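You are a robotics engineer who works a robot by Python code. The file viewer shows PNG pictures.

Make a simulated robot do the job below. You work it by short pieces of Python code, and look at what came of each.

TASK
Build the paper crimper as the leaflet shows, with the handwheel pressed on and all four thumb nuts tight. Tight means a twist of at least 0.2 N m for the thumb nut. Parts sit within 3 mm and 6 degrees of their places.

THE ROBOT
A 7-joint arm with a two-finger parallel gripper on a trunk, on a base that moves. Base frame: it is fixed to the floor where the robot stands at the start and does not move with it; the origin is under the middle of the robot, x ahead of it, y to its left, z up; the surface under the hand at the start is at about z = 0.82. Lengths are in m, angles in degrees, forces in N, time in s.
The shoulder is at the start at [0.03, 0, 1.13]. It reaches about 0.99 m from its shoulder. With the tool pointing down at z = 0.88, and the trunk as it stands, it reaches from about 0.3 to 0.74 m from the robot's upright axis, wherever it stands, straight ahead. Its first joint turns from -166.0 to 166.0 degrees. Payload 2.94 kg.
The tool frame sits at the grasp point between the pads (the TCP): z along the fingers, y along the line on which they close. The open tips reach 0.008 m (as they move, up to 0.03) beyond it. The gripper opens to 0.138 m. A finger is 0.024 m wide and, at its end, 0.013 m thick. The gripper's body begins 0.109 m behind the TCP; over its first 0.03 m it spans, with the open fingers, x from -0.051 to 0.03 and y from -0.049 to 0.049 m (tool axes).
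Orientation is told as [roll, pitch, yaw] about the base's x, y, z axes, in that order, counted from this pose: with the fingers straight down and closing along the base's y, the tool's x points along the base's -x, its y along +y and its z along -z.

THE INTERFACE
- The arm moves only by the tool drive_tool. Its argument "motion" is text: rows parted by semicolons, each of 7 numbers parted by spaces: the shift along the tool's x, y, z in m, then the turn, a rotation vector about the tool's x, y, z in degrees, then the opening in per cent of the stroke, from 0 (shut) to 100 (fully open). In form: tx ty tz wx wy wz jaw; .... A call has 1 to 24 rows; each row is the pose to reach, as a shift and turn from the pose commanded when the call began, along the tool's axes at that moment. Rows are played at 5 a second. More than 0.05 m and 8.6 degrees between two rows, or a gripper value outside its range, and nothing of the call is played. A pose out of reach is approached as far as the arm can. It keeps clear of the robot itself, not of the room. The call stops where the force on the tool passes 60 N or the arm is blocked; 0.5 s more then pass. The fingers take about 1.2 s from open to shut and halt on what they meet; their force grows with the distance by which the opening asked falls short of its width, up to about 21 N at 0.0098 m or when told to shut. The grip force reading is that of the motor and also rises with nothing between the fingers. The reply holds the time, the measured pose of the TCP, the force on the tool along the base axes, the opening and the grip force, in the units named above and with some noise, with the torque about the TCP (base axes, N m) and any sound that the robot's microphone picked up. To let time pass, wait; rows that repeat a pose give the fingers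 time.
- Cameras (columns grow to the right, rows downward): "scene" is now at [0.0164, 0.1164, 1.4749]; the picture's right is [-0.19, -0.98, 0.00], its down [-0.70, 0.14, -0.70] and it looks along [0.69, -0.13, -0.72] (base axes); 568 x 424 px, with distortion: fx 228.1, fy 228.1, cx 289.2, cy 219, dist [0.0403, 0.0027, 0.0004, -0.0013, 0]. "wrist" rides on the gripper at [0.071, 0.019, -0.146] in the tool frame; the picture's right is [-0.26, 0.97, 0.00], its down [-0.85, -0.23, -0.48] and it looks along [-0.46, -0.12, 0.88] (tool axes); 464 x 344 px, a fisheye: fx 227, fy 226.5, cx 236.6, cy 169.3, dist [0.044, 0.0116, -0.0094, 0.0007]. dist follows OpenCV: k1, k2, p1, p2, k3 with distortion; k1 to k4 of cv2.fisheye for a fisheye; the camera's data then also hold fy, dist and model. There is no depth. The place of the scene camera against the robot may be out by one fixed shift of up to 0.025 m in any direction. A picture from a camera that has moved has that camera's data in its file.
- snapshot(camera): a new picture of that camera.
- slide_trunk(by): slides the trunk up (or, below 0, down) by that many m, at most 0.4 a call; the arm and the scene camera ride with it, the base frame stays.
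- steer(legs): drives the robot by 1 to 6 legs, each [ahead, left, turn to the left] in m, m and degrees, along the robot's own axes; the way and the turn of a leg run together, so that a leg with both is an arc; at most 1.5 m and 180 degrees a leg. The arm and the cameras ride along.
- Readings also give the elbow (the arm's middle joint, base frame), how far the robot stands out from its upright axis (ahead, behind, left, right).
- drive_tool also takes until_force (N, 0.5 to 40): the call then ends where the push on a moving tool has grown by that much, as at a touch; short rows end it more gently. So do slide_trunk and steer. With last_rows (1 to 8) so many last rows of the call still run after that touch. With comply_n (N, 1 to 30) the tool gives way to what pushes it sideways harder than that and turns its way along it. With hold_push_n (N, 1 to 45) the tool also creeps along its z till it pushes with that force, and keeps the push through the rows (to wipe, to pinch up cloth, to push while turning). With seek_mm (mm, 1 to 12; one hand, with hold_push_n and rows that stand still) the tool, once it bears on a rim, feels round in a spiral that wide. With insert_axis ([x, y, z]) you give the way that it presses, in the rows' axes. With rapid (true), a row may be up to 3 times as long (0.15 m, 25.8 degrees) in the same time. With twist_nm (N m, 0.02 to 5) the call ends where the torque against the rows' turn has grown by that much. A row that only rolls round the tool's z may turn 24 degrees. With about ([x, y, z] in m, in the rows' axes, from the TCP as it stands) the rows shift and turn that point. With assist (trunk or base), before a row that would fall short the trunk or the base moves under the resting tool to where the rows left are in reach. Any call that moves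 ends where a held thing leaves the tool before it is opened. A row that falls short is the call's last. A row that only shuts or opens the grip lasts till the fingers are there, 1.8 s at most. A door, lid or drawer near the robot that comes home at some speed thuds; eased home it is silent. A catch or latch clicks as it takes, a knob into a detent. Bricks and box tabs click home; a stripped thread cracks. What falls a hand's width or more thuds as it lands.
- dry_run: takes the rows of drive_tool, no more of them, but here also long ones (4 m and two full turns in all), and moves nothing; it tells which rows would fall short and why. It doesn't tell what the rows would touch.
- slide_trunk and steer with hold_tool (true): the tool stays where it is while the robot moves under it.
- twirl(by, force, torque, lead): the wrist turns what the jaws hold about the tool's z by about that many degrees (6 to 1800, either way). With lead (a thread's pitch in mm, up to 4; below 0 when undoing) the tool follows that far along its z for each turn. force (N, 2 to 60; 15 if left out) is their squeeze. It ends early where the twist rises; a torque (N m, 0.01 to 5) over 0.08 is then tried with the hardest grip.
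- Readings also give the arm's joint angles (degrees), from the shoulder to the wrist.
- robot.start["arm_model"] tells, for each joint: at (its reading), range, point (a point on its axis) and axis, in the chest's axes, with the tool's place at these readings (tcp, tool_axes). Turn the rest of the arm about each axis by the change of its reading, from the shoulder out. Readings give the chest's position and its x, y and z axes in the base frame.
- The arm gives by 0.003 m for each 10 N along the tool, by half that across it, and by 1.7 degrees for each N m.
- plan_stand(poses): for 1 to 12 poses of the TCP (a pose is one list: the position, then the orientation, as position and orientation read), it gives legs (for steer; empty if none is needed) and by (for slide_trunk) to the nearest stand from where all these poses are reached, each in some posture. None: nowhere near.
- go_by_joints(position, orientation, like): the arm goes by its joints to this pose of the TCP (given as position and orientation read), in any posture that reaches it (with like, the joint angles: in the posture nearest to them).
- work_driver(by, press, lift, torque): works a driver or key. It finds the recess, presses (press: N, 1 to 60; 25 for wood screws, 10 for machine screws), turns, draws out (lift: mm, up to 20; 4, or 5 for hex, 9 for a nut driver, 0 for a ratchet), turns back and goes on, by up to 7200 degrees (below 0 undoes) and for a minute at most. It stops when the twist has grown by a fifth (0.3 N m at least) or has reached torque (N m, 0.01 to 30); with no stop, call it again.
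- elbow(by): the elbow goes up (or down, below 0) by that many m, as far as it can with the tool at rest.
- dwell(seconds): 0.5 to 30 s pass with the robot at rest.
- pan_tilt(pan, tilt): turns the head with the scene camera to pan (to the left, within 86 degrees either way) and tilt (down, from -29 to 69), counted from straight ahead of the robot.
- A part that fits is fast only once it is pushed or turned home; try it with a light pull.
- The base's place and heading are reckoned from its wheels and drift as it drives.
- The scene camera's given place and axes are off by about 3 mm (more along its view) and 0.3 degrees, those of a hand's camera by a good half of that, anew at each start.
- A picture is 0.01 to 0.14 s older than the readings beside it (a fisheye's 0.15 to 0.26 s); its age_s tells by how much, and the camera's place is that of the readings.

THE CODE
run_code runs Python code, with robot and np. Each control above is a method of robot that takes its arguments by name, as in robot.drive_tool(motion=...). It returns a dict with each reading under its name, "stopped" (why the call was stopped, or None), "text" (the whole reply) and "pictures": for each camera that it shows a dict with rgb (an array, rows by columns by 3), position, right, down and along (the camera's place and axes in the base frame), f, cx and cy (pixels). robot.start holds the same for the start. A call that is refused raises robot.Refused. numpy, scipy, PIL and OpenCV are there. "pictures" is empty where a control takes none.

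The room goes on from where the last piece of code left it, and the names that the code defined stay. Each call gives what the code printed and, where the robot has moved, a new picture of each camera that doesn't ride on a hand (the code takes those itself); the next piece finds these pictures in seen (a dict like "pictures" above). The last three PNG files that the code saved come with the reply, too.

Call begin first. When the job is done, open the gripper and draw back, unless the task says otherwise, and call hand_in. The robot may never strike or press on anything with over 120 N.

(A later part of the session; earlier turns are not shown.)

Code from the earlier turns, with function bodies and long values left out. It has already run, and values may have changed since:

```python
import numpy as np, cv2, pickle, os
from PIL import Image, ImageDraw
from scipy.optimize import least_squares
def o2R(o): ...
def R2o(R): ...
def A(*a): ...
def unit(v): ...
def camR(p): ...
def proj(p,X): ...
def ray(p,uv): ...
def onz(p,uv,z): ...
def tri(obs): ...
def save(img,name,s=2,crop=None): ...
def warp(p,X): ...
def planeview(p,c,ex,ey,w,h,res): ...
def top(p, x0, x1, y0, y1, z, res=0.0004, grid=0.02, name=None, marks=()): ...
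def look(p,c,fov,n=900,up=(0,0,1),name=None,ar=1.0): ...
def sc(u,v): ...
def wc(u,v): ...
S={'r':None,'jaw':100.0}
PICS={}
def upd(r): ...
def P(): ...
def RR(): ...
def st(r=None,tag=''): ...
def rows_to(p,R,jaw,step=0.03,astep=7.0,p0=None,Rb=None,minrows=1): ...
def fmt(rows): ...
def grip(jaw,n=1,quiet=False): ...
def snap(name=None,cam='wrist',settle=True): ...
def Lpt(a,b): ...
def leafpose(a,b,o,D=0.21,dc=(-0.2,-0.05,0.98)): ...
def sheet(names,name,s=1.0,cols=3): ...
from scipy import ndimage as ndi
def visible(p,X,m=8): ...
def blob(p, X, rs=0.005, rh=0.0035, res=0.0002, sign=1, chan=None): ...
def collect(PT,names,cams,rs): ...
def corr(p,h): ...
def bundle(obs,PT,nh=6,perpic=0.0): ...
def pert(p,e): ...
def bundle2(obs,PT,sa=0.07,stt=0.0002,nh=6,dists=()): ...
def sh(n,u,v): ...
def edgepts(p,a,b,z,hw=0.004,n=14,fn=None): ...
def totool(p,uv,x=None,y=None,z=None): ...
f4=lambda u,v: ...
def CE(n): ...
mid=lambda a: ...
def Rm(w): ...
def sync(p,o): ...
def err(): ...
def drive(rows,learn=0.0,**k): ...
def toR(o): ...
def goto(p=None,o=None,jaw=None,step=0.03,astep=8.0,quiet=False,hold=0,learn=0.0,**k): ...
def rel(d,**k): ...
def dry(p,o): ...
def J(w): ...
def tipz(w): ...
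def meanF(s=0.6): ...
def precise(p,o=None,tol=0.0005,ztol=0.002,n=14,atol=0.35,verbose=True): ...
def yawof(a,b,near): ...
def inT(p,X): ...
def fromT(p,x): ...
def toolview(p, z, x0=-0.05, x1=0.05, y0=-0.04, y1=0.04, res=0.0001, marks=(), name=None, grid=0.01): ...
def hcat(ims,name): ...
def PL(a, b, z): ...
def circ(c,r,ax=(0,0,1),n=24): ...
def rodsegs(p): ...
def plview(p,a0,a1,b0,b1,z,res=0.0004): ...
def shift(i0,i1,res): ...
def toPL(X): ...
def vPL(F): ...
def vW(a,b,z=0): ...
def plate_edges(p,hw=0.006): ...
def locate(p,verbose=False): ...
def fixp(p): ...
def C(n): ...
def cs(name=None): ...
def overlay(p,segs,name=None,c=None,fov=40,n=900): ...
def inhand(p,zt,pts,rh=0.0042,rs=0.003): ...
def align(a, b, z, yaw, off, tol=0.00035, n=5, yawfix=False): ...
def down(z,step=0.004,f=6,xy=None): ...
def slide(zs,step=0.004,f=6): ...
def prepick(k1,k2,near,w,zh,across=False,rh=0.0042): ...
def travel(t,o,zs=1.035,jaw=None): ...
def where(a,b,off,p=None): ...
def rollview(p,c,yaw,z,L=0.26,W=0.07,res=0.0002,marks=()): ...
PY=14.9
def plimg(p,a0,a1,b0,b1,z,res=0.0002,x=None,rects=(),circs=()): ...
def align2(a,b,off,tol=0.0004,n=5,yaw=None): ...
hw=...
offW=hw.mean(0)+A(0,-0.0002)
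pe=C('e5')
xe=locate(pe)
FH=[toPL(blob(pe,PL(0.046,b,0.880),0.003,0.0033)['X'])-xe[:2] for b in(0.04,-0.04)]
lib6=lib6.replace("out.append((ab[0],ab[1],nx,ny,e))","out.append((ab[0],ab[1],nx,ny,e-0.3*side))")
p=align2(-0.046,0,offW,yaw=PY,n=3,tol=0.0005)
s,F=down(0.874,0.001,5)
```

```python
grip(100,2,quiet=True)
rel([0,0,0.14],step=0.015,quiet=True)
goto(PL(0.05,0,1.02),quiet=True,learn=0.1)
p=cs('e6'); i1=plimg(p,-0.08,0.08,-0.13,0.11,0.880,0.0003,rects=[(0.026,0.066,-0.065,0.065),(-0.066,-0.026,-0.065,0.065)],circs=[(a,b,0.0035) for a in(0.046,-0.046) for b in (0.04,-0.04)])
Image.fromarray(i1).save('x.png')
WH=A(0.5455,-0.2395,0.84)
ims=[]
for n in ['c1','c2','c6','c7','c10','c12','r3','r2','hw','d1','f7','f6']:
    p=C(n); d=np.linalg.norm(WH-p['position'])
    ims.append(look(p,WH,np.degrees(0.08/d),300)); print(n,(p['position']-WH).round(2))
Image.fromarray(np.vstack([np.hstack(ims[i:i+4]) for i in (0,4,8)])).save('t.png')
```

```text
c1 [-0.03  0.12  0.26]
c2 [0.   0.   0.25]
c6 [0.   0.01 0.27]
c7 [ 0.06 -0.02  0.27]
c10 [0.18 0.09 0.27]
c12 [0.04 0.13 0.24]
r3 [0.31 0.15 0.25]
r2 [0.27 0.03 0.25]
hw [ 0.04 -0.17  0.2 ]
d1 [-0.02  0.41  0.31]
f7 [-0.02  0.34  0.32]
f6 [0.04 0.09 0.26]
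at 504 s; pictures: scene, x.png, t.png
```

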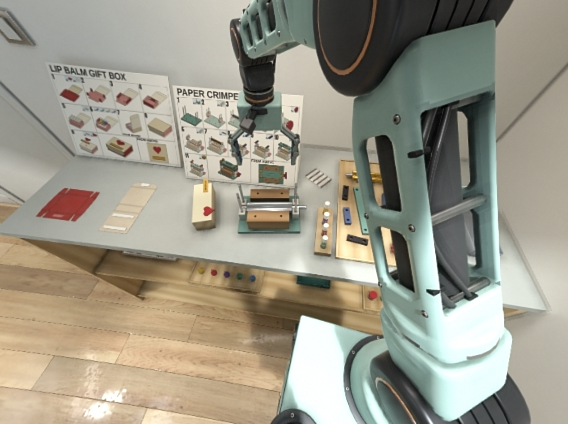

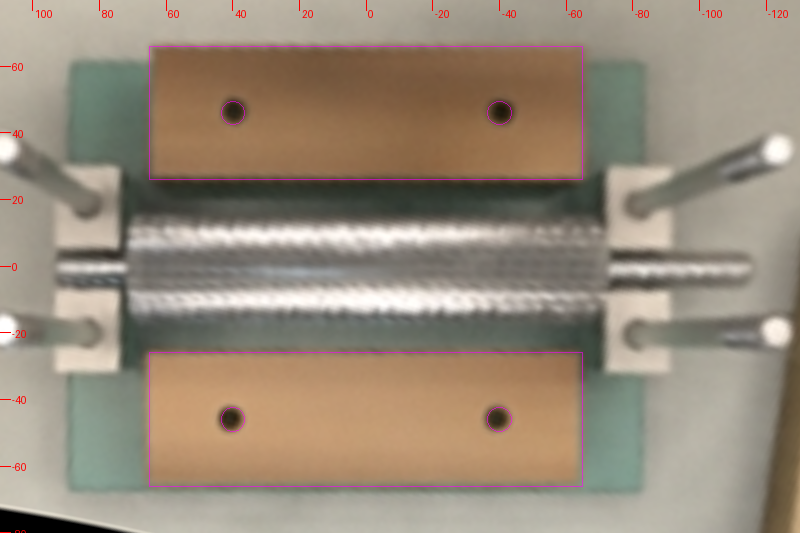

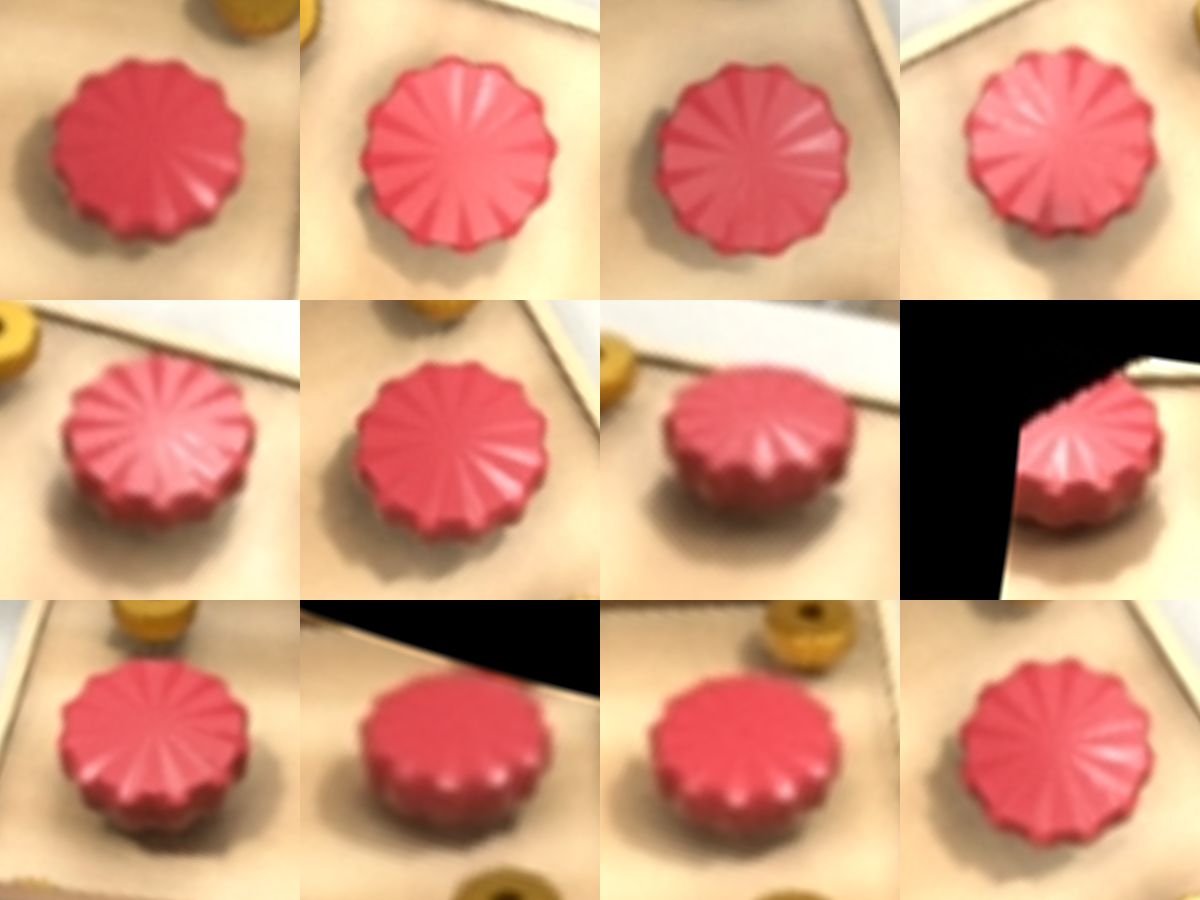

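```python
ns=['c1','c2','c5','c6','c8','c11','d1','d2','d5','d7','d9','f1','f3','f4','f7','f11']
BT={}
for k,g in {'yellow':(0.622,0.002),'purple':(0.578,-0.003),'red':(0.538,-0.007),'green':(0.497,-0.011)}.items():
    best=None
    for z in np.arange(0.87,0.92,0.005):
        o=[]
        for n in ns:
            p=C(n); X=A(g[0],g[1],z)
            if visible(p,X,12):
                b=blob(p,X,0.008,0.007,0.0004,sign=-1,chan=2)
                if b and warp(p,b['X'][None,None,:])[0,0].min()>215: o.append((p,b['uv'],b['dia']))
        if len(o)>3:
            f=lambda X: np.concatenate([proj(p,X)[0]-uv for p,uv,d in o])
            s=least_squares(f,A(g[0],g[1],z),loss='soft_l1',x_scale=0.001); c=np.median(np.abs(s.fun))
            if best is None or c<best[0]: best=(c,s.x,len(o),np.median([d for _,_,d in o]))
    BT[k]=best[1]; print(k,best,toPL(best[1]))
# wheel silhouette fit
def redmask(p,c,half=0.04,res=0.0003):
    d=unit(c-p['position']); ex=unit(np.cross(d,[0.01,0,1])); ey=np.cross(d,ex)
    im=planeview(p,c,ex,ey,2*half,2*half,res).astype(float)
    m=((im[...,0]-im[...,1])/(im[...,0]+10)>0.40)&((im[...,1]-im[...,2])/(im[...,0]+10)<0.07)
    lab,n=ndi.label(m); m=ndi.binary_fill_holes(lab==np.argmax(np.bincount(lab[lab>0])))
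    jj,ii=np.nonzero(m); u=(ii+.5)*res-half; v=(jj+.5)*res-half
    return c+ex*u.mean()+ey*v.mean(),u.max()-u.min(),v.max()-v.min(),np.degrees(np.arccos(-d[2]))
o=[]
for n in ['c1','c2','c6','c7','c10','c12','r3','hw','f6','f1','f4','c9','c11']:
    p=C(n); X,wd,hg,ang=redmask(p,WH); o.append((p,proj(p,X)[0])); print(n,round(ang),round(wd*1000,1),round(hg*1000,1),'thick',round((hg-wd*np.cos(np.radians(ang)))/max(0.05,np.sin(np.radians(ang)))*1000,1))
print(tri(o))
hcat([look(C(n),[0.59,0.02,0.86],45,600) for n in ('d8','e4')],'t.png')
```

```text
yellow (np.float64(0.3879974378350681), array([ 0.6226, -0.0015,  0.8906]), 4, np.float64(0.014744850302016478)) [-0.0066 -0.1852]
purple (np.float64(0.44743132905892935), array([ 0.5815, -0.0055,  0.8925]), 12, np.float64(0.016499303853016623)) [-0.0474 -0.1785]
red (np.float64(0.4561969603096472), array([ 0.5395, -0.0103,  0.8924]), 11, np.float64(0.016585152249606834)) [-0.0892 -0.1723]
green (np.float64(0.24693142597126894), array([ 0.4981, -0.0144,  0.8915]), 4, np.float64(0.016863226030637675)) [-0.1302 -0.1657]
c1 26 50.7 46.8 thick 2.8
c2 0 52.2 52.5 thick 6.0
c6 3 52.2 51.6 thick -9.4
c7 12 50.4 50.1 thick 4.1
c10 38 49.8 43.2 thick 6.1
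c12 29 51.0 45.6 thick 2.2
r3 54 48.9 33.3 thick 5.7
hw 40 49.8 40.5 thick 3.8
f6 20 50.7 48.6 thick 3.0
f1 12 51.9 50.7 thick -0.1
f4 3 52.2 51.3 thick -16.6
c9 19 50.1 49.2 thick 5.8
c11 27 48.3 38.4 thick -10.5
(array([ 0.5468, -0.2375,  0.8453]), [[0.3, 1.3], [-0.3, 1.0], [-1.3, -0.4], [2.2, -0.6], [0.4, -2.3], [0.6, 0.9], [1.8, -0.5], [-0.5, 0.9], [1.4, 1.1], [0.2, 1.0], [0.6, -0.7], [-0.7, -0.2], [-4.3, 4.9]])
at 504 s; pictures: t.png
```

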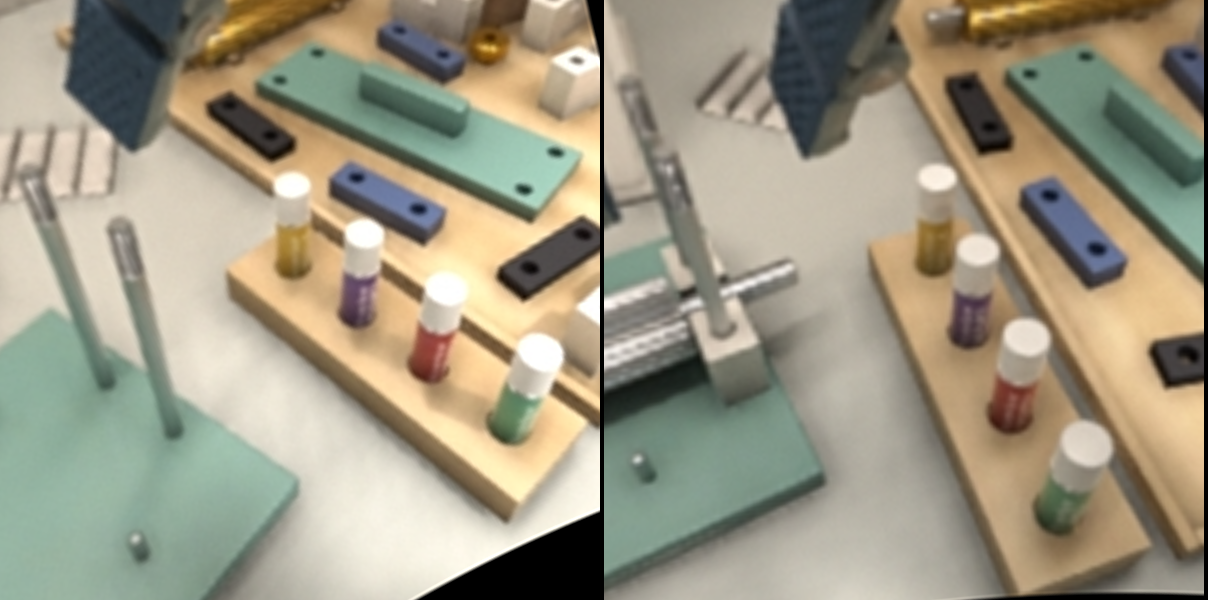

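```python
WH=A(0.5468,-0.2375,0.8453)
travel(WH,[0,0,90],zs=1.02,jaw=J(0.062))
goto([WH[0],WH[1],0.895],quiet=True,learn=0.2)
p=cs('wh1'); zt=inT(p,WH)[2]; print(inT(p,WH))
X,wd,hg,ang=redmask(p,WH); Xz=onz(p,proj(p,X),WH[2])[0]; print(inT(p,Xz),wd,hg)
toolview(p,zt,-0.05,0.05,-0.06,0.06,0.00015,name='t.png',marks=[(0,0,0.026)]);
```

```text
travel err (array([-1.105, -0.765, -1.785]), array([ 0.0849, -0.1701, -0.0851]))
[-0.001  -0.0002  0.0488]
[ 0.0063 -0.0009  0.0488] 0.0498 0.0426
at 509 s; pictures: scene, t.png
```

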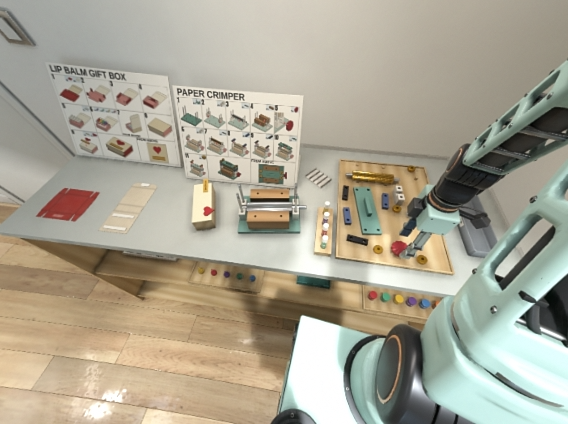

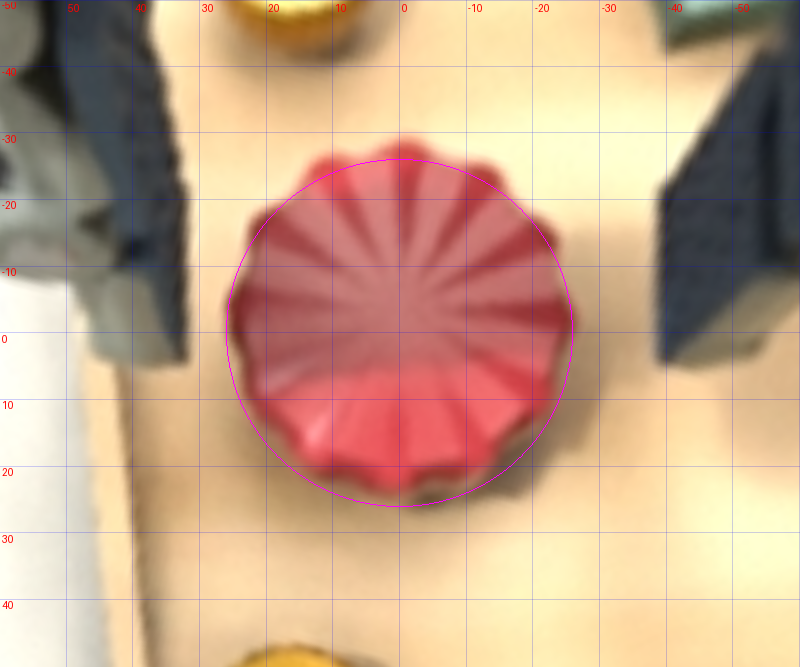

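```python
d=p['R']@A(-0.001,0.0003,0)
goto(S['cp']+d*A(1,1,0),[0,0,104],quiet=True,jaw=J(0.060))
r=rel([0,0,-0.0255],step=0.003,until_force=4)
if not r['stopped']:
    grip(0,2); zpick=S['cp'][2]
    rel([0,0,0.02],step=0.005); print(meanF())
    p=cs('wh2'); i1=toolview(p,0.0175,-0.04,0.04,-0.045,0.045,0.00015,marks=[(0,0,0.026)])
    rel([0,0,0.02],quiet=True)
    goto([0.615,-0.27,0.91],[0,0,90],quiet=True,step=0.015)
    s,F=down(zpick+0.004,0.004,4)
    if not s: s,F=down(zpick-0.004,0.001,3)
    grip(J(0.062),2,quiet=True)
    rel([0,0,0.03],step=0.01,quiet=True)
    p=cs('wh3'); i2=toolview(p,p['tcp'][2]-0.851,-0.04,0.04,-0.045,0.045,0.00015,marks=[(0,0,0.026)])
    hcat([i1,i2],'t.png'); print(p['tcp'],S['cp'])
```

```text
t 512.3 p [0.5483, -0.2358, 0.8684] o [-0.2, 0.0, 104.1] F [0.0, 0.0, 0.3] T [-0.01, 0.01, -0.04] w 0.0597 g 0.0 stop: None
grip t 513.3 p [0.548, -0.2364, 0.8687] o [-0.2, 0.0, 104.1] F [0.6, -0.4, 0.0] T [-0.02, -0.02, 0.0] w 0.0499 g 21.1 stop: None
   > mean force: [-0.13, 0.16, 0.27]
 t 514.6 p [0.547, -0.2366, 0.8889] o [-0.2, 0.1, 104.1] F [-0.2, 0.2, 0.4] T [0.05, -0.03, 0.0] w 0.0499 g 20.6 stop: None
[ 0.02  0.21 -0.05]
  down 0.8733 at 0.873 F [ 0.  -0.1 -0.4] T [ 0.    0.   -0.03] w 0.0499 
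 t 522.8 p [0.6169, -0.2698, 0.8682] o [-0.1, 0.1, 90.4] F [-0.6, 0.3, 0.0] T [0.01, 0.0, 0.03] w 0.0499 g 21.0 stop: stopped in row 7: the force on the tool changed by as much as was asked; the commanded pose now lies on the row's line, as far along as the tool got
  down 0.8653 at 0.8682 F [-0.3 -0.   0. ] T [-0.01 -0.05 -0.04] w 0.0499 STOP
[ 0.6159 -0.2707  0.8989] [ 0.615  -0.27    0.8982]
at 526 s; pictures: scene, t.png
```

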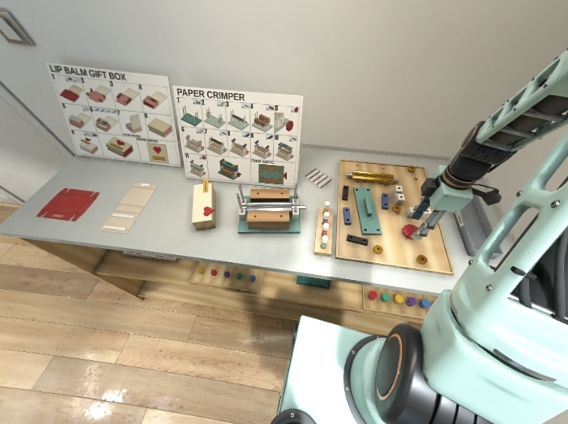

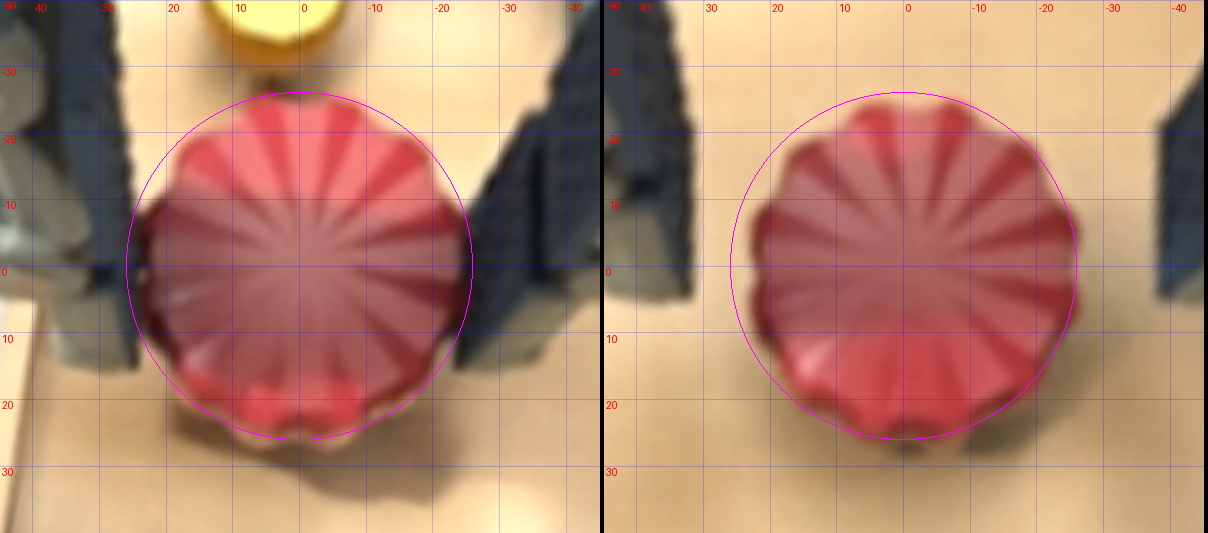

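```python
Cw=A(0.616,-0.2695,0.8445)
Rx=lambda a: Rm([a,0,0])
Ra=Rx(-45)@o2R([0,0,90]); Rb=Rx(45)@o2R([0,0,90])
print(Ra[:,2],Ra[:,0],Rb[:,2],Rb[:,0])
ta=Cw-Ra[:,2]*0.0208; tb=A(0.615,-0.28,0.851)-Rb[:,2]*0.0208
dry(ta,Ra); dry(tb,Rb)
goto([0.616,-0.26,0.93],quiet=True)
goto(ta+A(0,0,0.055),Ra,quiet=True,learn=0.15); 
goto(ta+A(0,0,0.03),Ra,quiet=True); st(); print(S['r']['joint angles'])
p=cs('wh4'); print(p['tcp']-S['cp'])
top(p,0.56,0.68,-0.33,-0.21,0.851,0.0002,0.01,'t.png',marks=[Cw]);
```

```text
[ 0.     -0.7071 -0.7071] [-0.     -0.7071  0.7071] [ 0.      0.7071 -0.7071] [-0.     -0.7071 -0.7071]
every row is in reach
every row is in reach
 t 529.1 p [0.6172, -0.2561, 0.8877] o [-0.1, 45.0, 89.8] F [-0.8, -1.3, -0.3] T [-0.03, -0.05, -0.02] w 0.0615 g 0.1 stop: None
[-36.0, 44.3, -28.4, 115.0, -37.5, 42.4, -45.0]
[ 0.0002 -0.0019  0.0002]
at 530 s; pictures: scene, t.png
```

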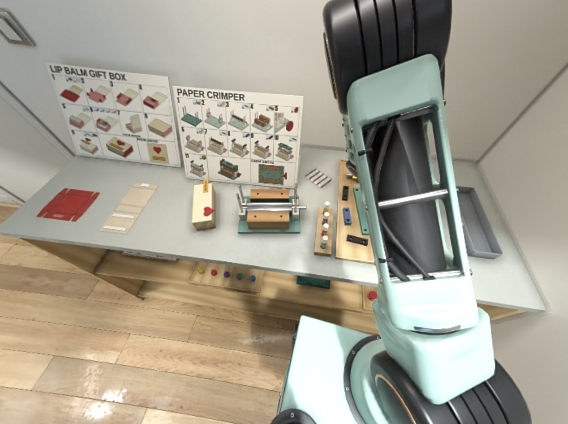

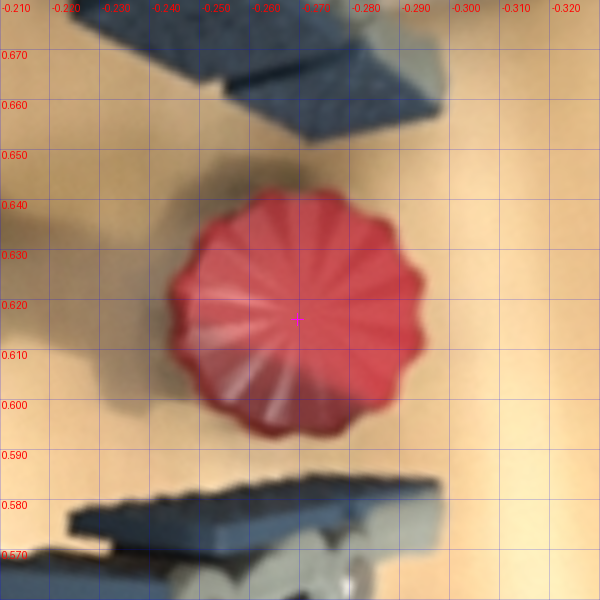

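```python
ta2=ta+A(0.0008,0.0009,0.0005)
goto(ta2+A(0,0,0.03),quiet=True)
r=goto(ta2,step=0.003,until_force=3)
if not r['stopped']:
    grip(0,2)
    p=cs('wh5'); 
    rel([0,0,0.05],step=0.008)
    p=cs('wh6')
    Rmid=o2R([0,0,90])
    goto(A(0.615,-0.275,0.90)-Rmid[:,2]*0.0208,Rmid,astep=6,quiet=True)
    goto(tb+A(0,0,0.03),Rb,astep=6); print(S['r']['joint angles'])
    p=cs('wh7')
    hcat([cv2.resize(PICS[n]['rgb'][60:230,150:330],None,fx=2.5,fy=2.5,interpolation=cv2.INTER_CUBIC) for n in ['wh5','wh6','wh7']],'t.png')
```

```text
t 532.6 p [0.6173, -0.255, 0.8603] o [0.0, 44.9, 89.9] F [0.0, -0.2, -0.4] T [0.01, 0.01, 0.01] w 0.0615 g 0.1 stop: None
grip t 533.6 p [0.6174, -0.255, 0.8604] o [0.0, 44.9, 89.9] F [0.4, 0.0, -0.4] T [0.01, 0.02, 0.05] w 0.0502 g 20.6 stop: None
   > mean force: [-0.07, -0.14, -0.13]
 t 536.0 p [0.6174, -0.2546, 0.9104] o [0.0, 44.9, 89.9] F [0.8, 0.0, 0.1] T [0.02, 0.02, -0.02] w 0.0502 g 20.7 stop: None
 t 540.5 p [0.6172, -0.2943, 0.8974] o [-0.4, -45.2, 90.4] F [0.1, 0.2, 0.3] T [0.02, -0.03, -0.06] w 0.0502 g 20.6 stop: None
[47.0, 49.6, 12.9, 93.0, 27.1, 69.7, -143.2]
at 541 s; pictures: scene, t.png
```

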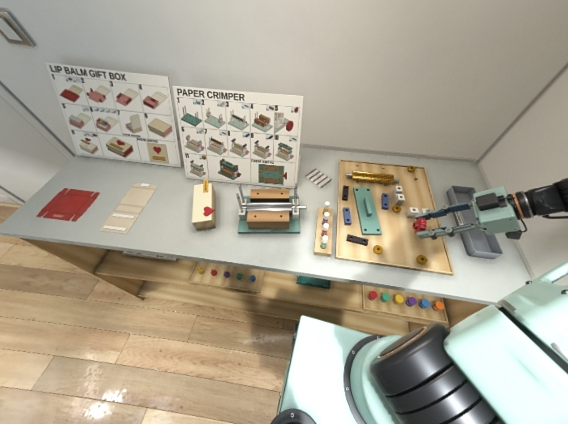

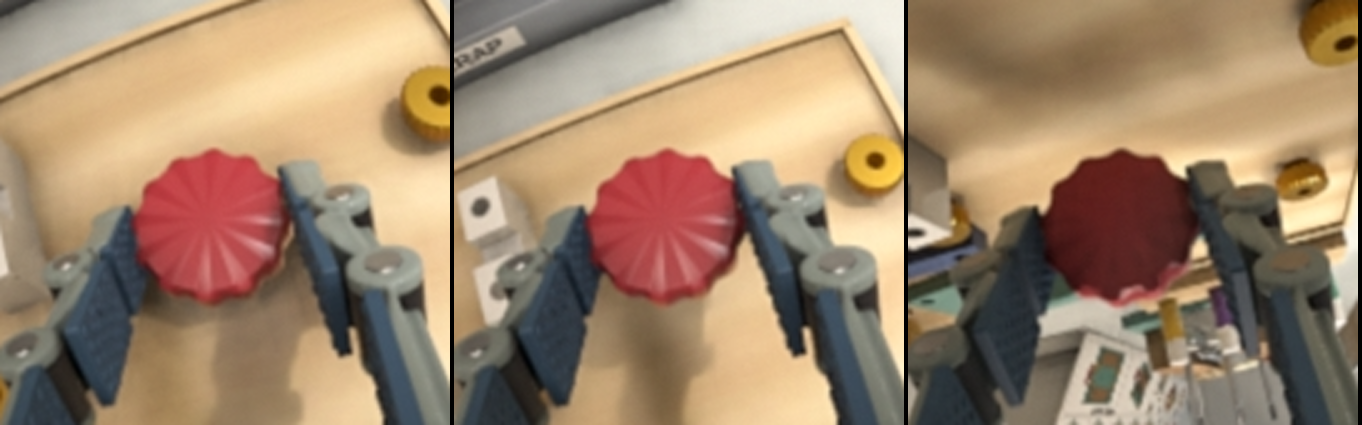

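```python
s,F=down(tb[2]+0.006,0.004,3)
if not s: s,F=down(tb[2]-0.005,0.0007,2.5)
print(S['cp']-tb)
if s:
    drive([[0,0,0,0,0,0,J(w)] for w in (0.040,0.044,0.047,0.050,0.052,0.055,0.058,0.062,0.064)]); st()
    p=cs('wh8')
    goto(S['cp']-Rb[:,2]*0.02+A(0,0,0.03),quiet=True,step=0.008)
    goto([0.615,-0.30,0.93],[0,0,90],quiet=True,learn=0.1)
    goto([0.615,-0.205,0.915],[0,0,90],quiet=True,learn=0.1)
    p=cs('wh9')
    top(p,0.57,0.66,-0.32,-0.23,0.851,0.0001,0.01,'t.png'); print(p['position'],p['tcp']-S['cp'])
```

```text
down 0.8717078210486802 at 0.8739 F [-0.2 -0.2 -0. ] T [-0.06 -0.    0.02] w 0.0502 
 t 545.8 p [0.6173, -0.2937, 0.8681] o [-0.4, -45.0, 90.5] F [-0.1, 0.3, 0.6] T [-0.04, 0.03, -0.01] w 0.0502 g 20.7 stop: stopped in row 9: the force on the tool changed by as much as was asked; the commanded pose now lies on the row's line, as far along as the tool got
  down 0.8607078210486802 at 0.8681 F [ 0.  -0.2 -0.1] T [-0.01 -0.01  0.  ] w 0.0502 STOP
[ 0.     -0.      0.0024]
 t 548.8 p [0.6172, -0.2936, 0.8682] o [-0.4, -45.0, 90.5] F [0.0, -0.2, 0.4] T [0.01, 0.0, -0.06] w 0.0626 g 0.1 stop: None
   > mean force: [-0.05, -0.01, 0.11]
[ 0.5962 -0.2773  1.061 ] [ 0.001  -0.0016 -0.0007]
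at 554 s; pictures: scene, t.png
```

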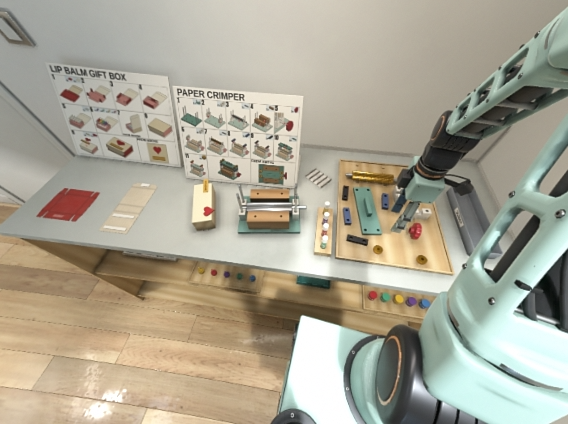

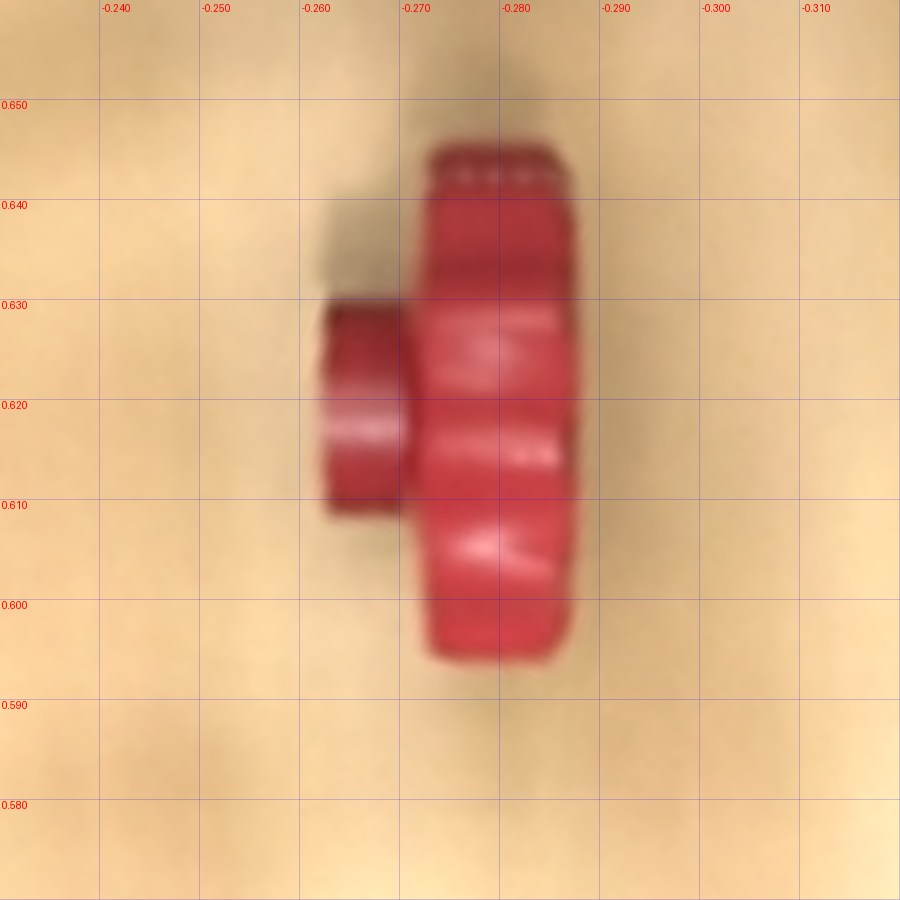

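```python
goto([0.615,-0.23,0.95],[0,0,0],quiet=True,learn=0.1,jaw=J(0.075))
goto([0.617,-0.25,0.95],[0,0,-90],quiet=True,learn=0.1)
Rv=Rx(-45)@o2R([0,0,-90]); dry([0.617,-0.255,0.905],Rv)
goto([0.617,-0.255,0.925],Rv,quiet=True)
goto([0.617,-0.255,0.905],Rv,step=0.005,until_force=4); print(S['r']['joint angles'])
p=cs('wh10'); print(p['position'])
im=planeview(p,[0.6192,-0.2622,0.851],A(-1,0,0),A(0,0,-1),0.07,0.07,0.0001)
I=Image.fromarray(im); D=ImageDraw.Draw(I,'RGBA')
for r_ in (60,110): D.ellipse([350-r_,350-r_,350+r_,350+r_],outline=(0,255,255,120))
hcat([look(p,[0.6192,-0.27,0.851],24,700),np.array(I)],'t.png')
```

```text
every row is in reach
 t 563.1 p [0.6171, -0.2557, 0.9046] o [0.0, -45.2, -90.1] F [0.8, -0.6, -0.5] T [-0.01, -0.01, -0.04] w 0.0743 g 0.0 stop: None
[-58.6, 58.6, -59.0, 115.2, 5.2, 37.3, 97.8]
[ 0.6377 -0.1022  0.9589]
at 564 s; pictures: scene, t.png
```

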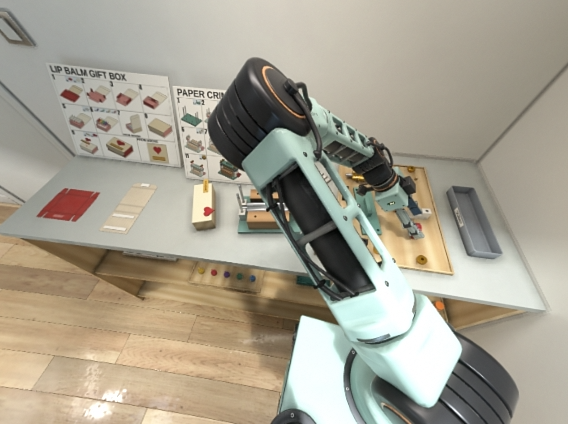

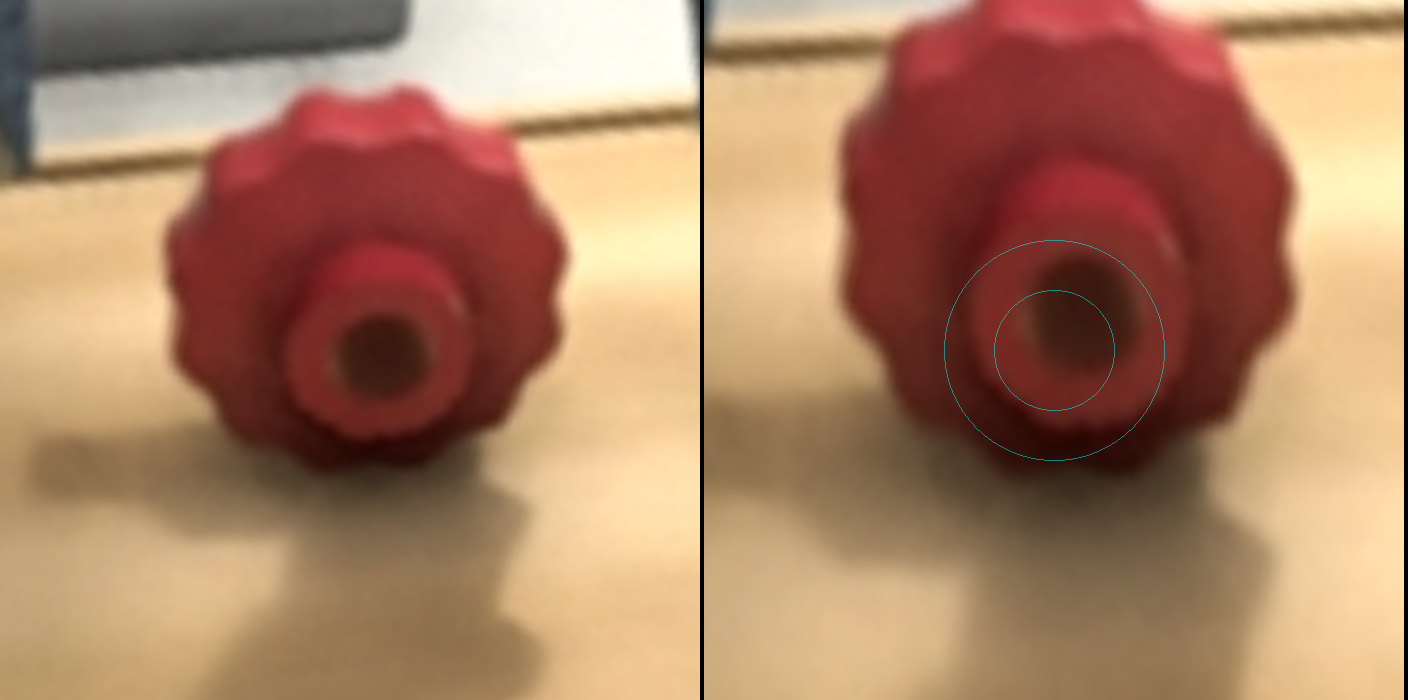

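```python
goto([0.617,-0.255,0.935],Rv,quiet=True)
goto([0.617,-0.278,0.94],[0,0,-90],quiet=True,learn=0.15,jaw=J(0.062))
goto([0.617,-0.278,0.905],quiet=True,learn=0.1); print(err(),S['r']['joint angles'])
p=cs('wh11'); zt=p['tcp'][2]-0.852; print(p['tcp']-S['cp'],zt)
toolview(p,zt,-0.03,0.035,-0.04,0.04,0.0001,name='t.png',grid=0.005);
```

```text
(array([ 0.09,  0.54, -0.36]), array([-0.0134, -0.153 ,  0.0765])) [-12.6, 32.7, -34.7, 114.1, 27.9, 41.3, 50.7]
[ 0.001  -0.0023  0.    ] 0.05297486169045662
at 567 s; pictures: scene, t.png
```

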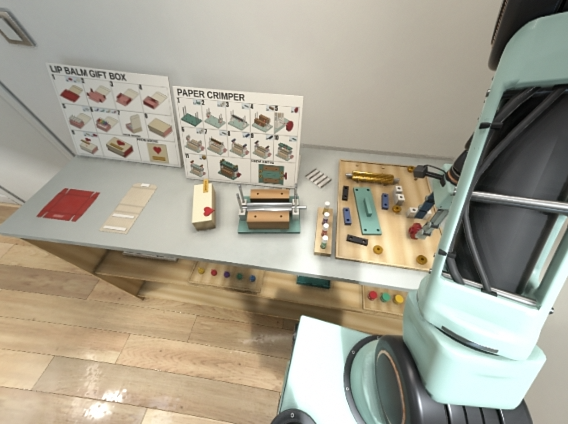

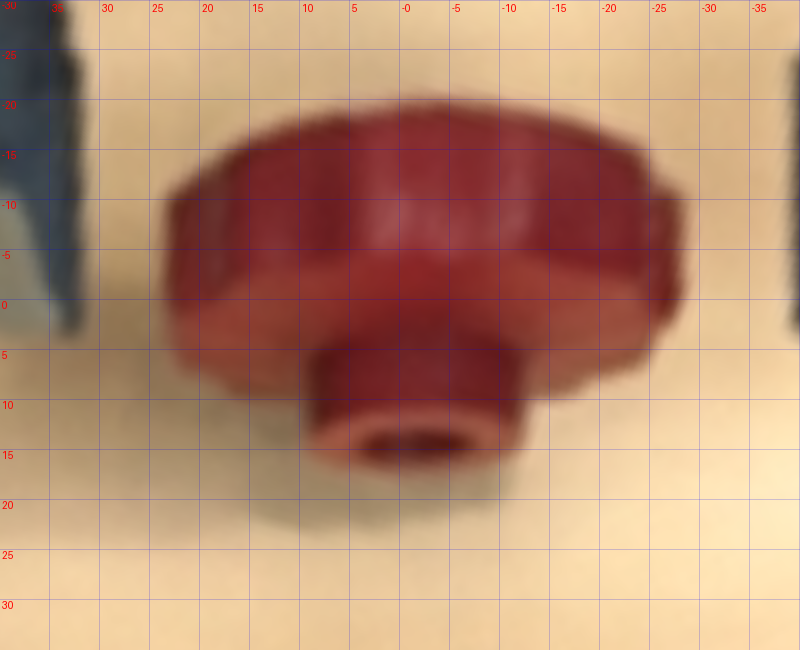

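```python
d=p['R']@A(-0.0026,-0.0012,0); rel(d*A(1,1,0),quiet=True)
r=rel([0,0,-0.0345],step=0.003,until_force=3)
if not r['stopped']:
    p=cs('wh12'); print('before',p['tcp'][2],P()[2],S['cp'][2]); zpick=S['cp'][2]
    grip(0,2)
    p=cs('wh13'); print('gripped',p['tcp'][2],P()[2])
    rel([0,0,0.03],step=0.006)
    p=cs('wh14')
    hcat([toolview(C(n),0.0185,-0.03,0.035,-0.032,0.032,0.0001,grid=0.005) for n in ('wh12','wh14')],'t.png')
```

```text
t 570.8 p [0.6161, -0.2815, 0.8707] o [0.3, 0.0, -89.8] F [-0.7, 0.1, -0.8] T [-0.02, 0.0, -0.01] w 0.0615 g 0.1 stop: None
before 0.8703772885951584 0.8706 0.87046
grip t 572.2 p [0.616, -0.2816, 0.8706] o [0.3, 0.0, -89.8] F [0.5, 0.1, 0.6] T [0.01, -0.03, 0.01] w 0.0499 g 20.9 stop: None
   > mean force: [0.06, 0.11, 0.02]
gripped 0.870466730583125 0.8706
 t 574.3 p [0.6167, -0.2799, 0.9019] o [0.4, 0.0, -89.9] F [-0.3, 0.0, -0.1] T [0.02, 0.01, 0.01] w 0.0499 g 20.5 stop: None
at 575 s; pictures: scene, t.png
```

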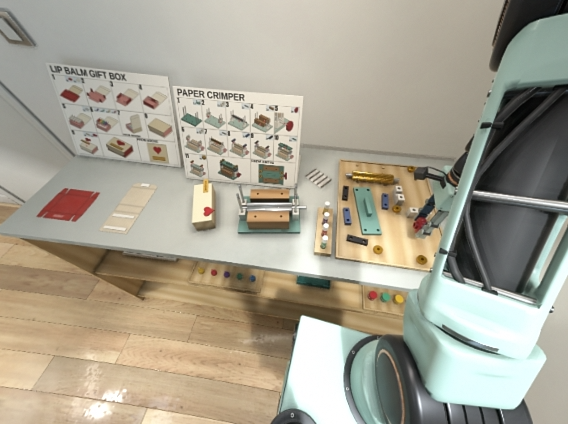

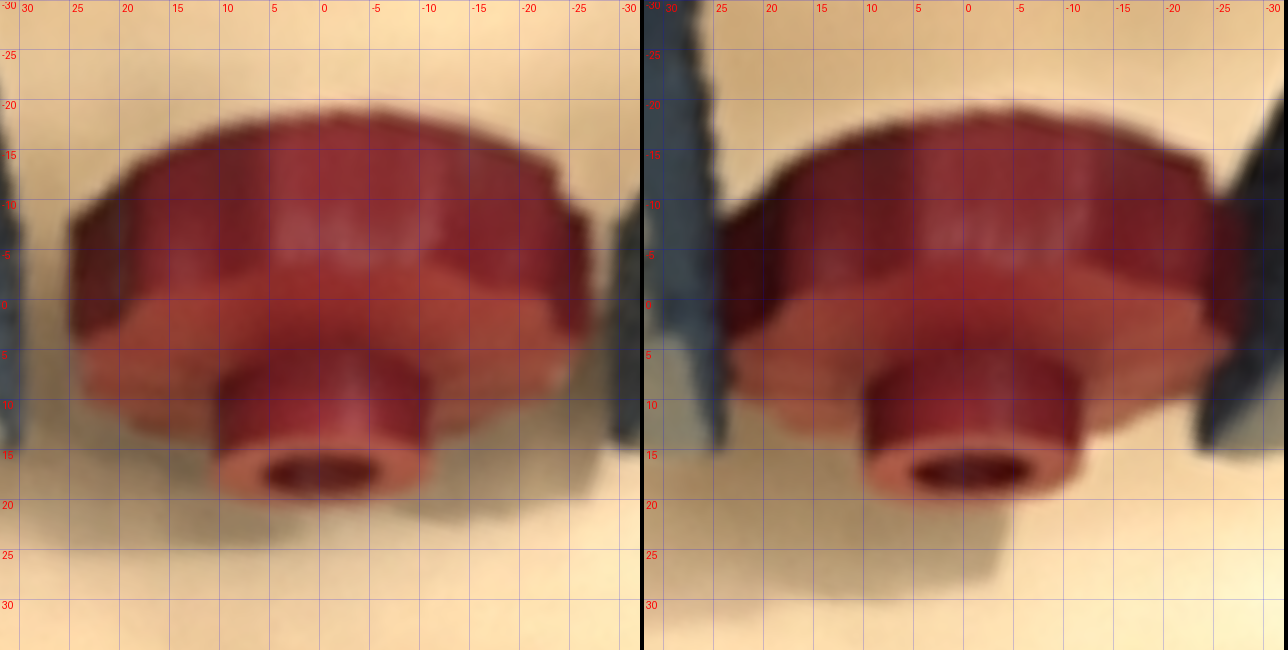

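```python
offH=A(0.0173,-0.0008); YH=PY-90
travel(PL(0,-0.135,0),[0,0,YH],zs=1.01)
goto(PL(0.0008,-0.1325,0.96),quiet=True,learn=0.15,step=0.015)
s,F=down(0.91,0.005,3)
p=cs('s1'); x=locate(p,True); e=where(0,-0.115,offH,p); print(p['tcp']-S['cp'],S['r']['joint angles'])
toolview(p,p['tcp'][2]-0.8645,-0.03,0.09,-0.045,0.045,0.00012,name='t.png',grid=0.005);
```

```text
travel err (array([-0.6485, -2.0538,  1.19  ]), array([-0.0821, -0.022 ,  0.17  ]))
  down 0.91 at 0.9096 F [ 0.2 -0.3 -0.2] T [0.02 0.   0.02] w 0.0499 
n [4, 4, 0, 8] shift mm [-0.14  0.57] yaw -0.53 scale -0.0005 bias -0.01 rms 0.41
  where [ 0.56 -1.43] yaw -89.35 z 0.9094
[ 0.0008 -0.0005 -0.0006] [-48.0, 34.2, -27.5, 107.1, 22.0, 44.0, 83.4]
at 583 s; pictures: scene, t.png
```

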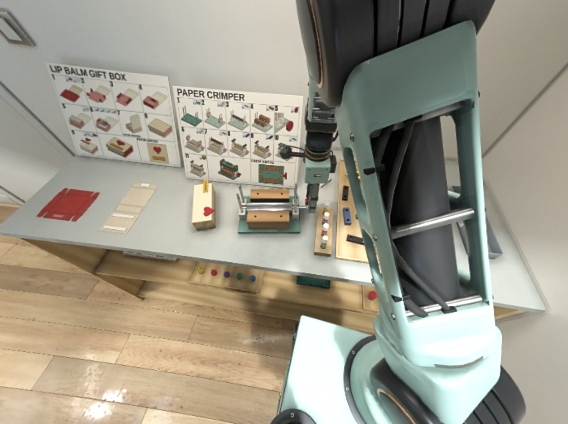

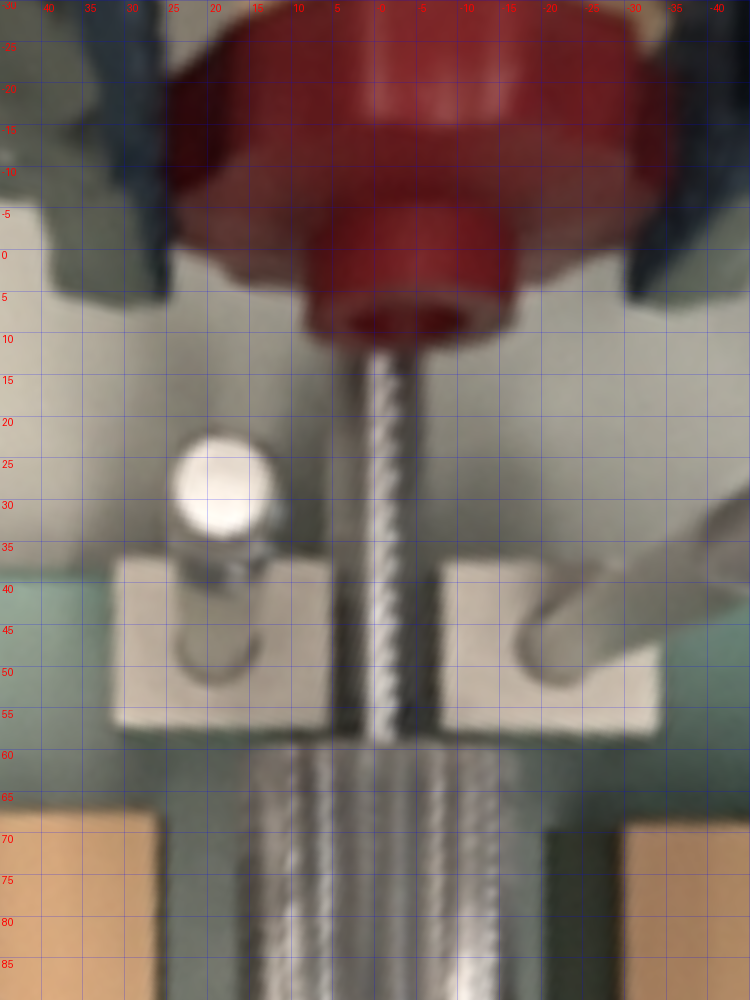

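```python
F0=meanF(1.0); log=[]
goto([S['cp'][0],S['cp'][1],0.9045],step=0.001,until_force=2.5,quiet=True)
for i in range(12):
    F=meanF(0.8)-F0; p=cs(); log.append((S['cp'][2],P()[2],p['tcp'][2],F[2])); print(np.round(log[-1],4),vPL(F).round(1))
    if F[2]>2.5: break
    rel([0,0,-0.0007],quiet=True)
rel([0,0,0.004],quiet=True)
```

```text
[0.9045 0.9045 0.904  0.17  ] [-0.1  0.3  0.2]
[0.9038 0.9038 0.9028 0.35  ] [-0.3  0.   0.4]
[0.9031 0.9038 0.9028 0.17  ] [-0.1  0.3  0.2]
[ 0.9024  0.9024  0.9022 -0.18  ] [-0.1 -0.2 -0.2]
[ 0.9017  0.9008  0.9007 -0.16  ] [-0.2  0.2 -0.2]
[ 0.901   0.9003  0.9001 -0.21  ] [-0.4 -0.4 -0.2]
[ 0.9003  0.9003  0.9    -0.21  ] [-0.2  0.2 -0.2]
[ 0.8996  0.8978  0.8993 -0.19  ] [-0.3  0.1 -0.2]
[ 0.8989  0.8978  0.8993 -0.17  ] [-0.   0.1 -0.2]
[ 0.8982  0.8992  0.8987 -0.13  ] [-0.3  0.3 -0.1]
[ 0.8975  0.8969  0.8969 -0.03  ] [-0.5  0.3 -0. ]
[0.8968 0.8958 0.8965 1.    ] [ 0.3 -0.1  1. ]
at 608 s; pictures: scene
```

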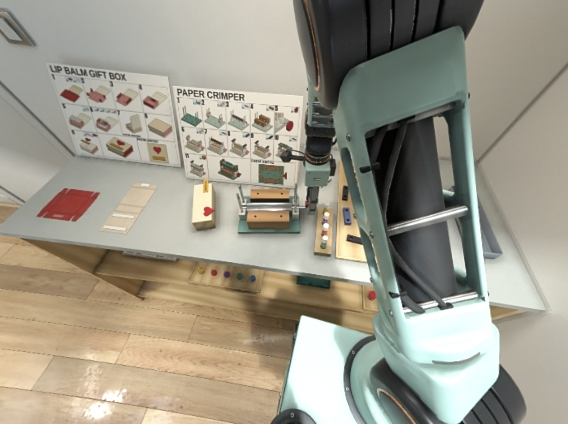

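```python
goto([S['cp'][0],S['cp'][1],0.8985],step=0.001,quiet=True)
for i in range(7):
    F=meanF(0.8)-F0; p=cs('s2'); print(np.round((S['cp'][2],P()[2],p['tcp'][2],F[2]),4),vPL(F).round(1))
    if F[2]>2.5: break
    rel([0,0,-0.0006],quiet=True)
rel([0,0,0.005],quiet=True)
i1=toolview(p,0.0185,-0.03,0.065,-0.035,0.035,0.00012,grid=0.005)
pe=C('e4'); 
segs=[[PL(a,b,0.870) for a,b in[(-.032,-.075),(.032,-.075),(.032,-.095),(-.032,-.095),(-.032,-.075)]],[PL(-.032,-.075,0.834),PL(-.032,-.095,0.834)],[PL(-.0065,-.075,.87),PL(-.0065,-.095,.87)],[PL(.0065,-.075,.87),PL(.0065,-.095,.87)]]
bx=vW(0,1)
segs+=[circ(PL(0,-0.121,0.864),0.006,bx),circ(PL(0,-0.073,0.864),0.017,bx)]
i2=overlay(pe,segs,None,PL(0,-0.095,0.86),20,790); print(toPL(pe['position']),pe['position'][2])
hcat([i1,i2],'t.png')
```

```text
[ 0.8985  0.8984  0.8988 -0.12  ] [-0.4 -0.1 -0.1]
[0.8979 0.8973 0.8973 0.01  ] [-0.1 -0.1  0. ]
[ 0.8973  0.8973  0.8972 -0.02  ] [-0.  -0.2 -0. ]
[0.8967 0.8961 0.897  1.02  ] [-0.2  0.1  1. ]
[0.8961 0.8961 0.897  0.94  ] [0.2 0.4 0.9]
[0.8955 0.896  0.8969 2.53  ] [ 0.  -0.   2.5]
[-0.1951 -0.07  ] 1.0906836519598542
at 618 s; pictures: scene, t.png
```

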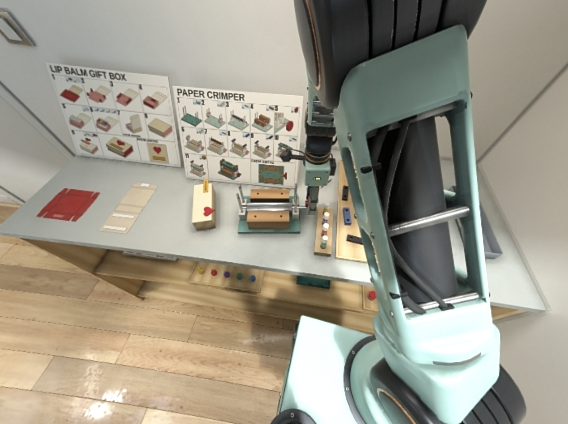

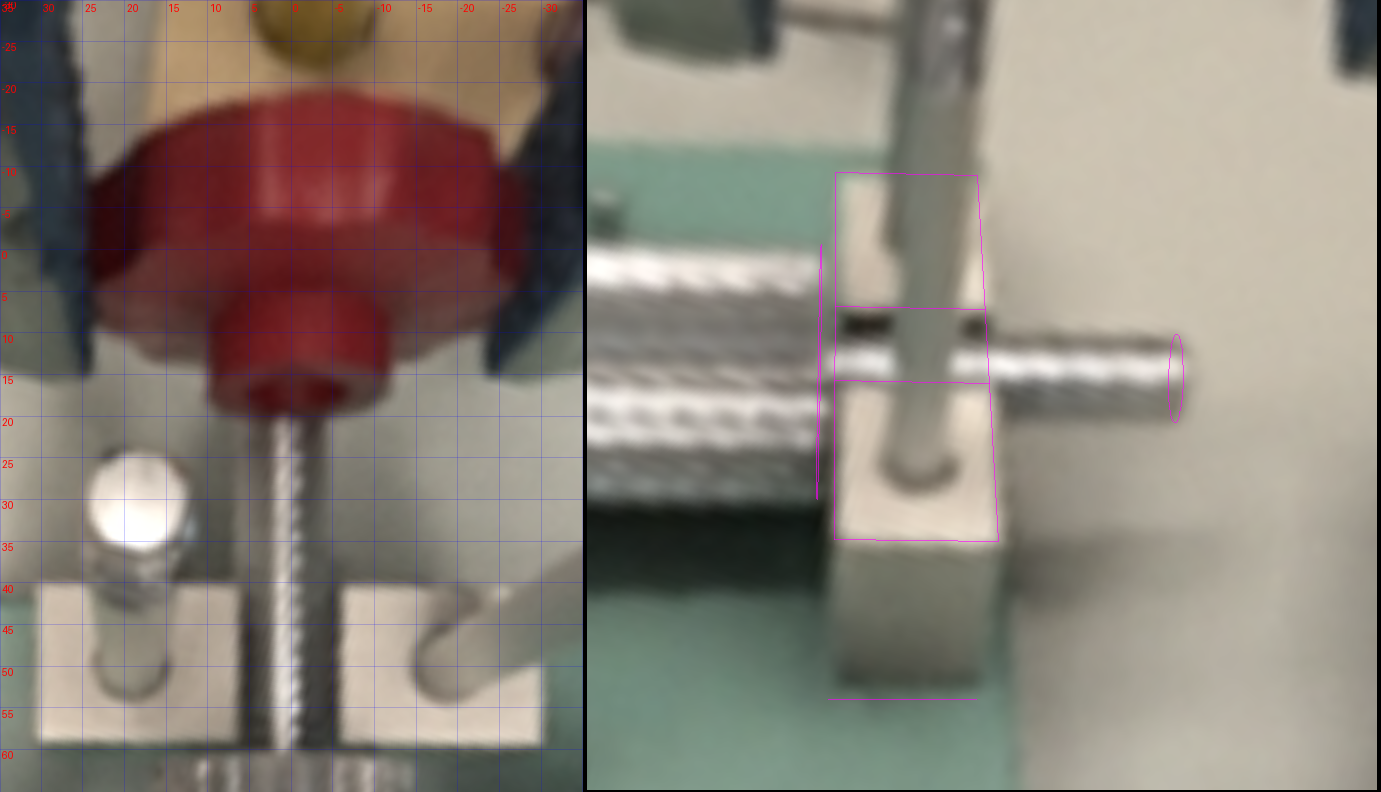

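```python
rel(vW(0,-0.0085),quiet=True,step=0.003)
s,F=down(0.8805,0.002,3)
p=cs('s3'); print(p['tcp'][2],P()[2],S['r']['orientation'])
toolview(p,0.0168,-0.02,0.075,-0.04,0.04,0.0001,grid=0.005,name='t.png');
```

```text
down 0.8805 at 0.8798 F [-0.2  0.1 -0.3] T [-0.02  0.01 -0.01] w 0.0499 
0.879779571423586 0.8798 [0.0, -0.1, -74.9]
at 623 s; pictures: scene, t.png
```

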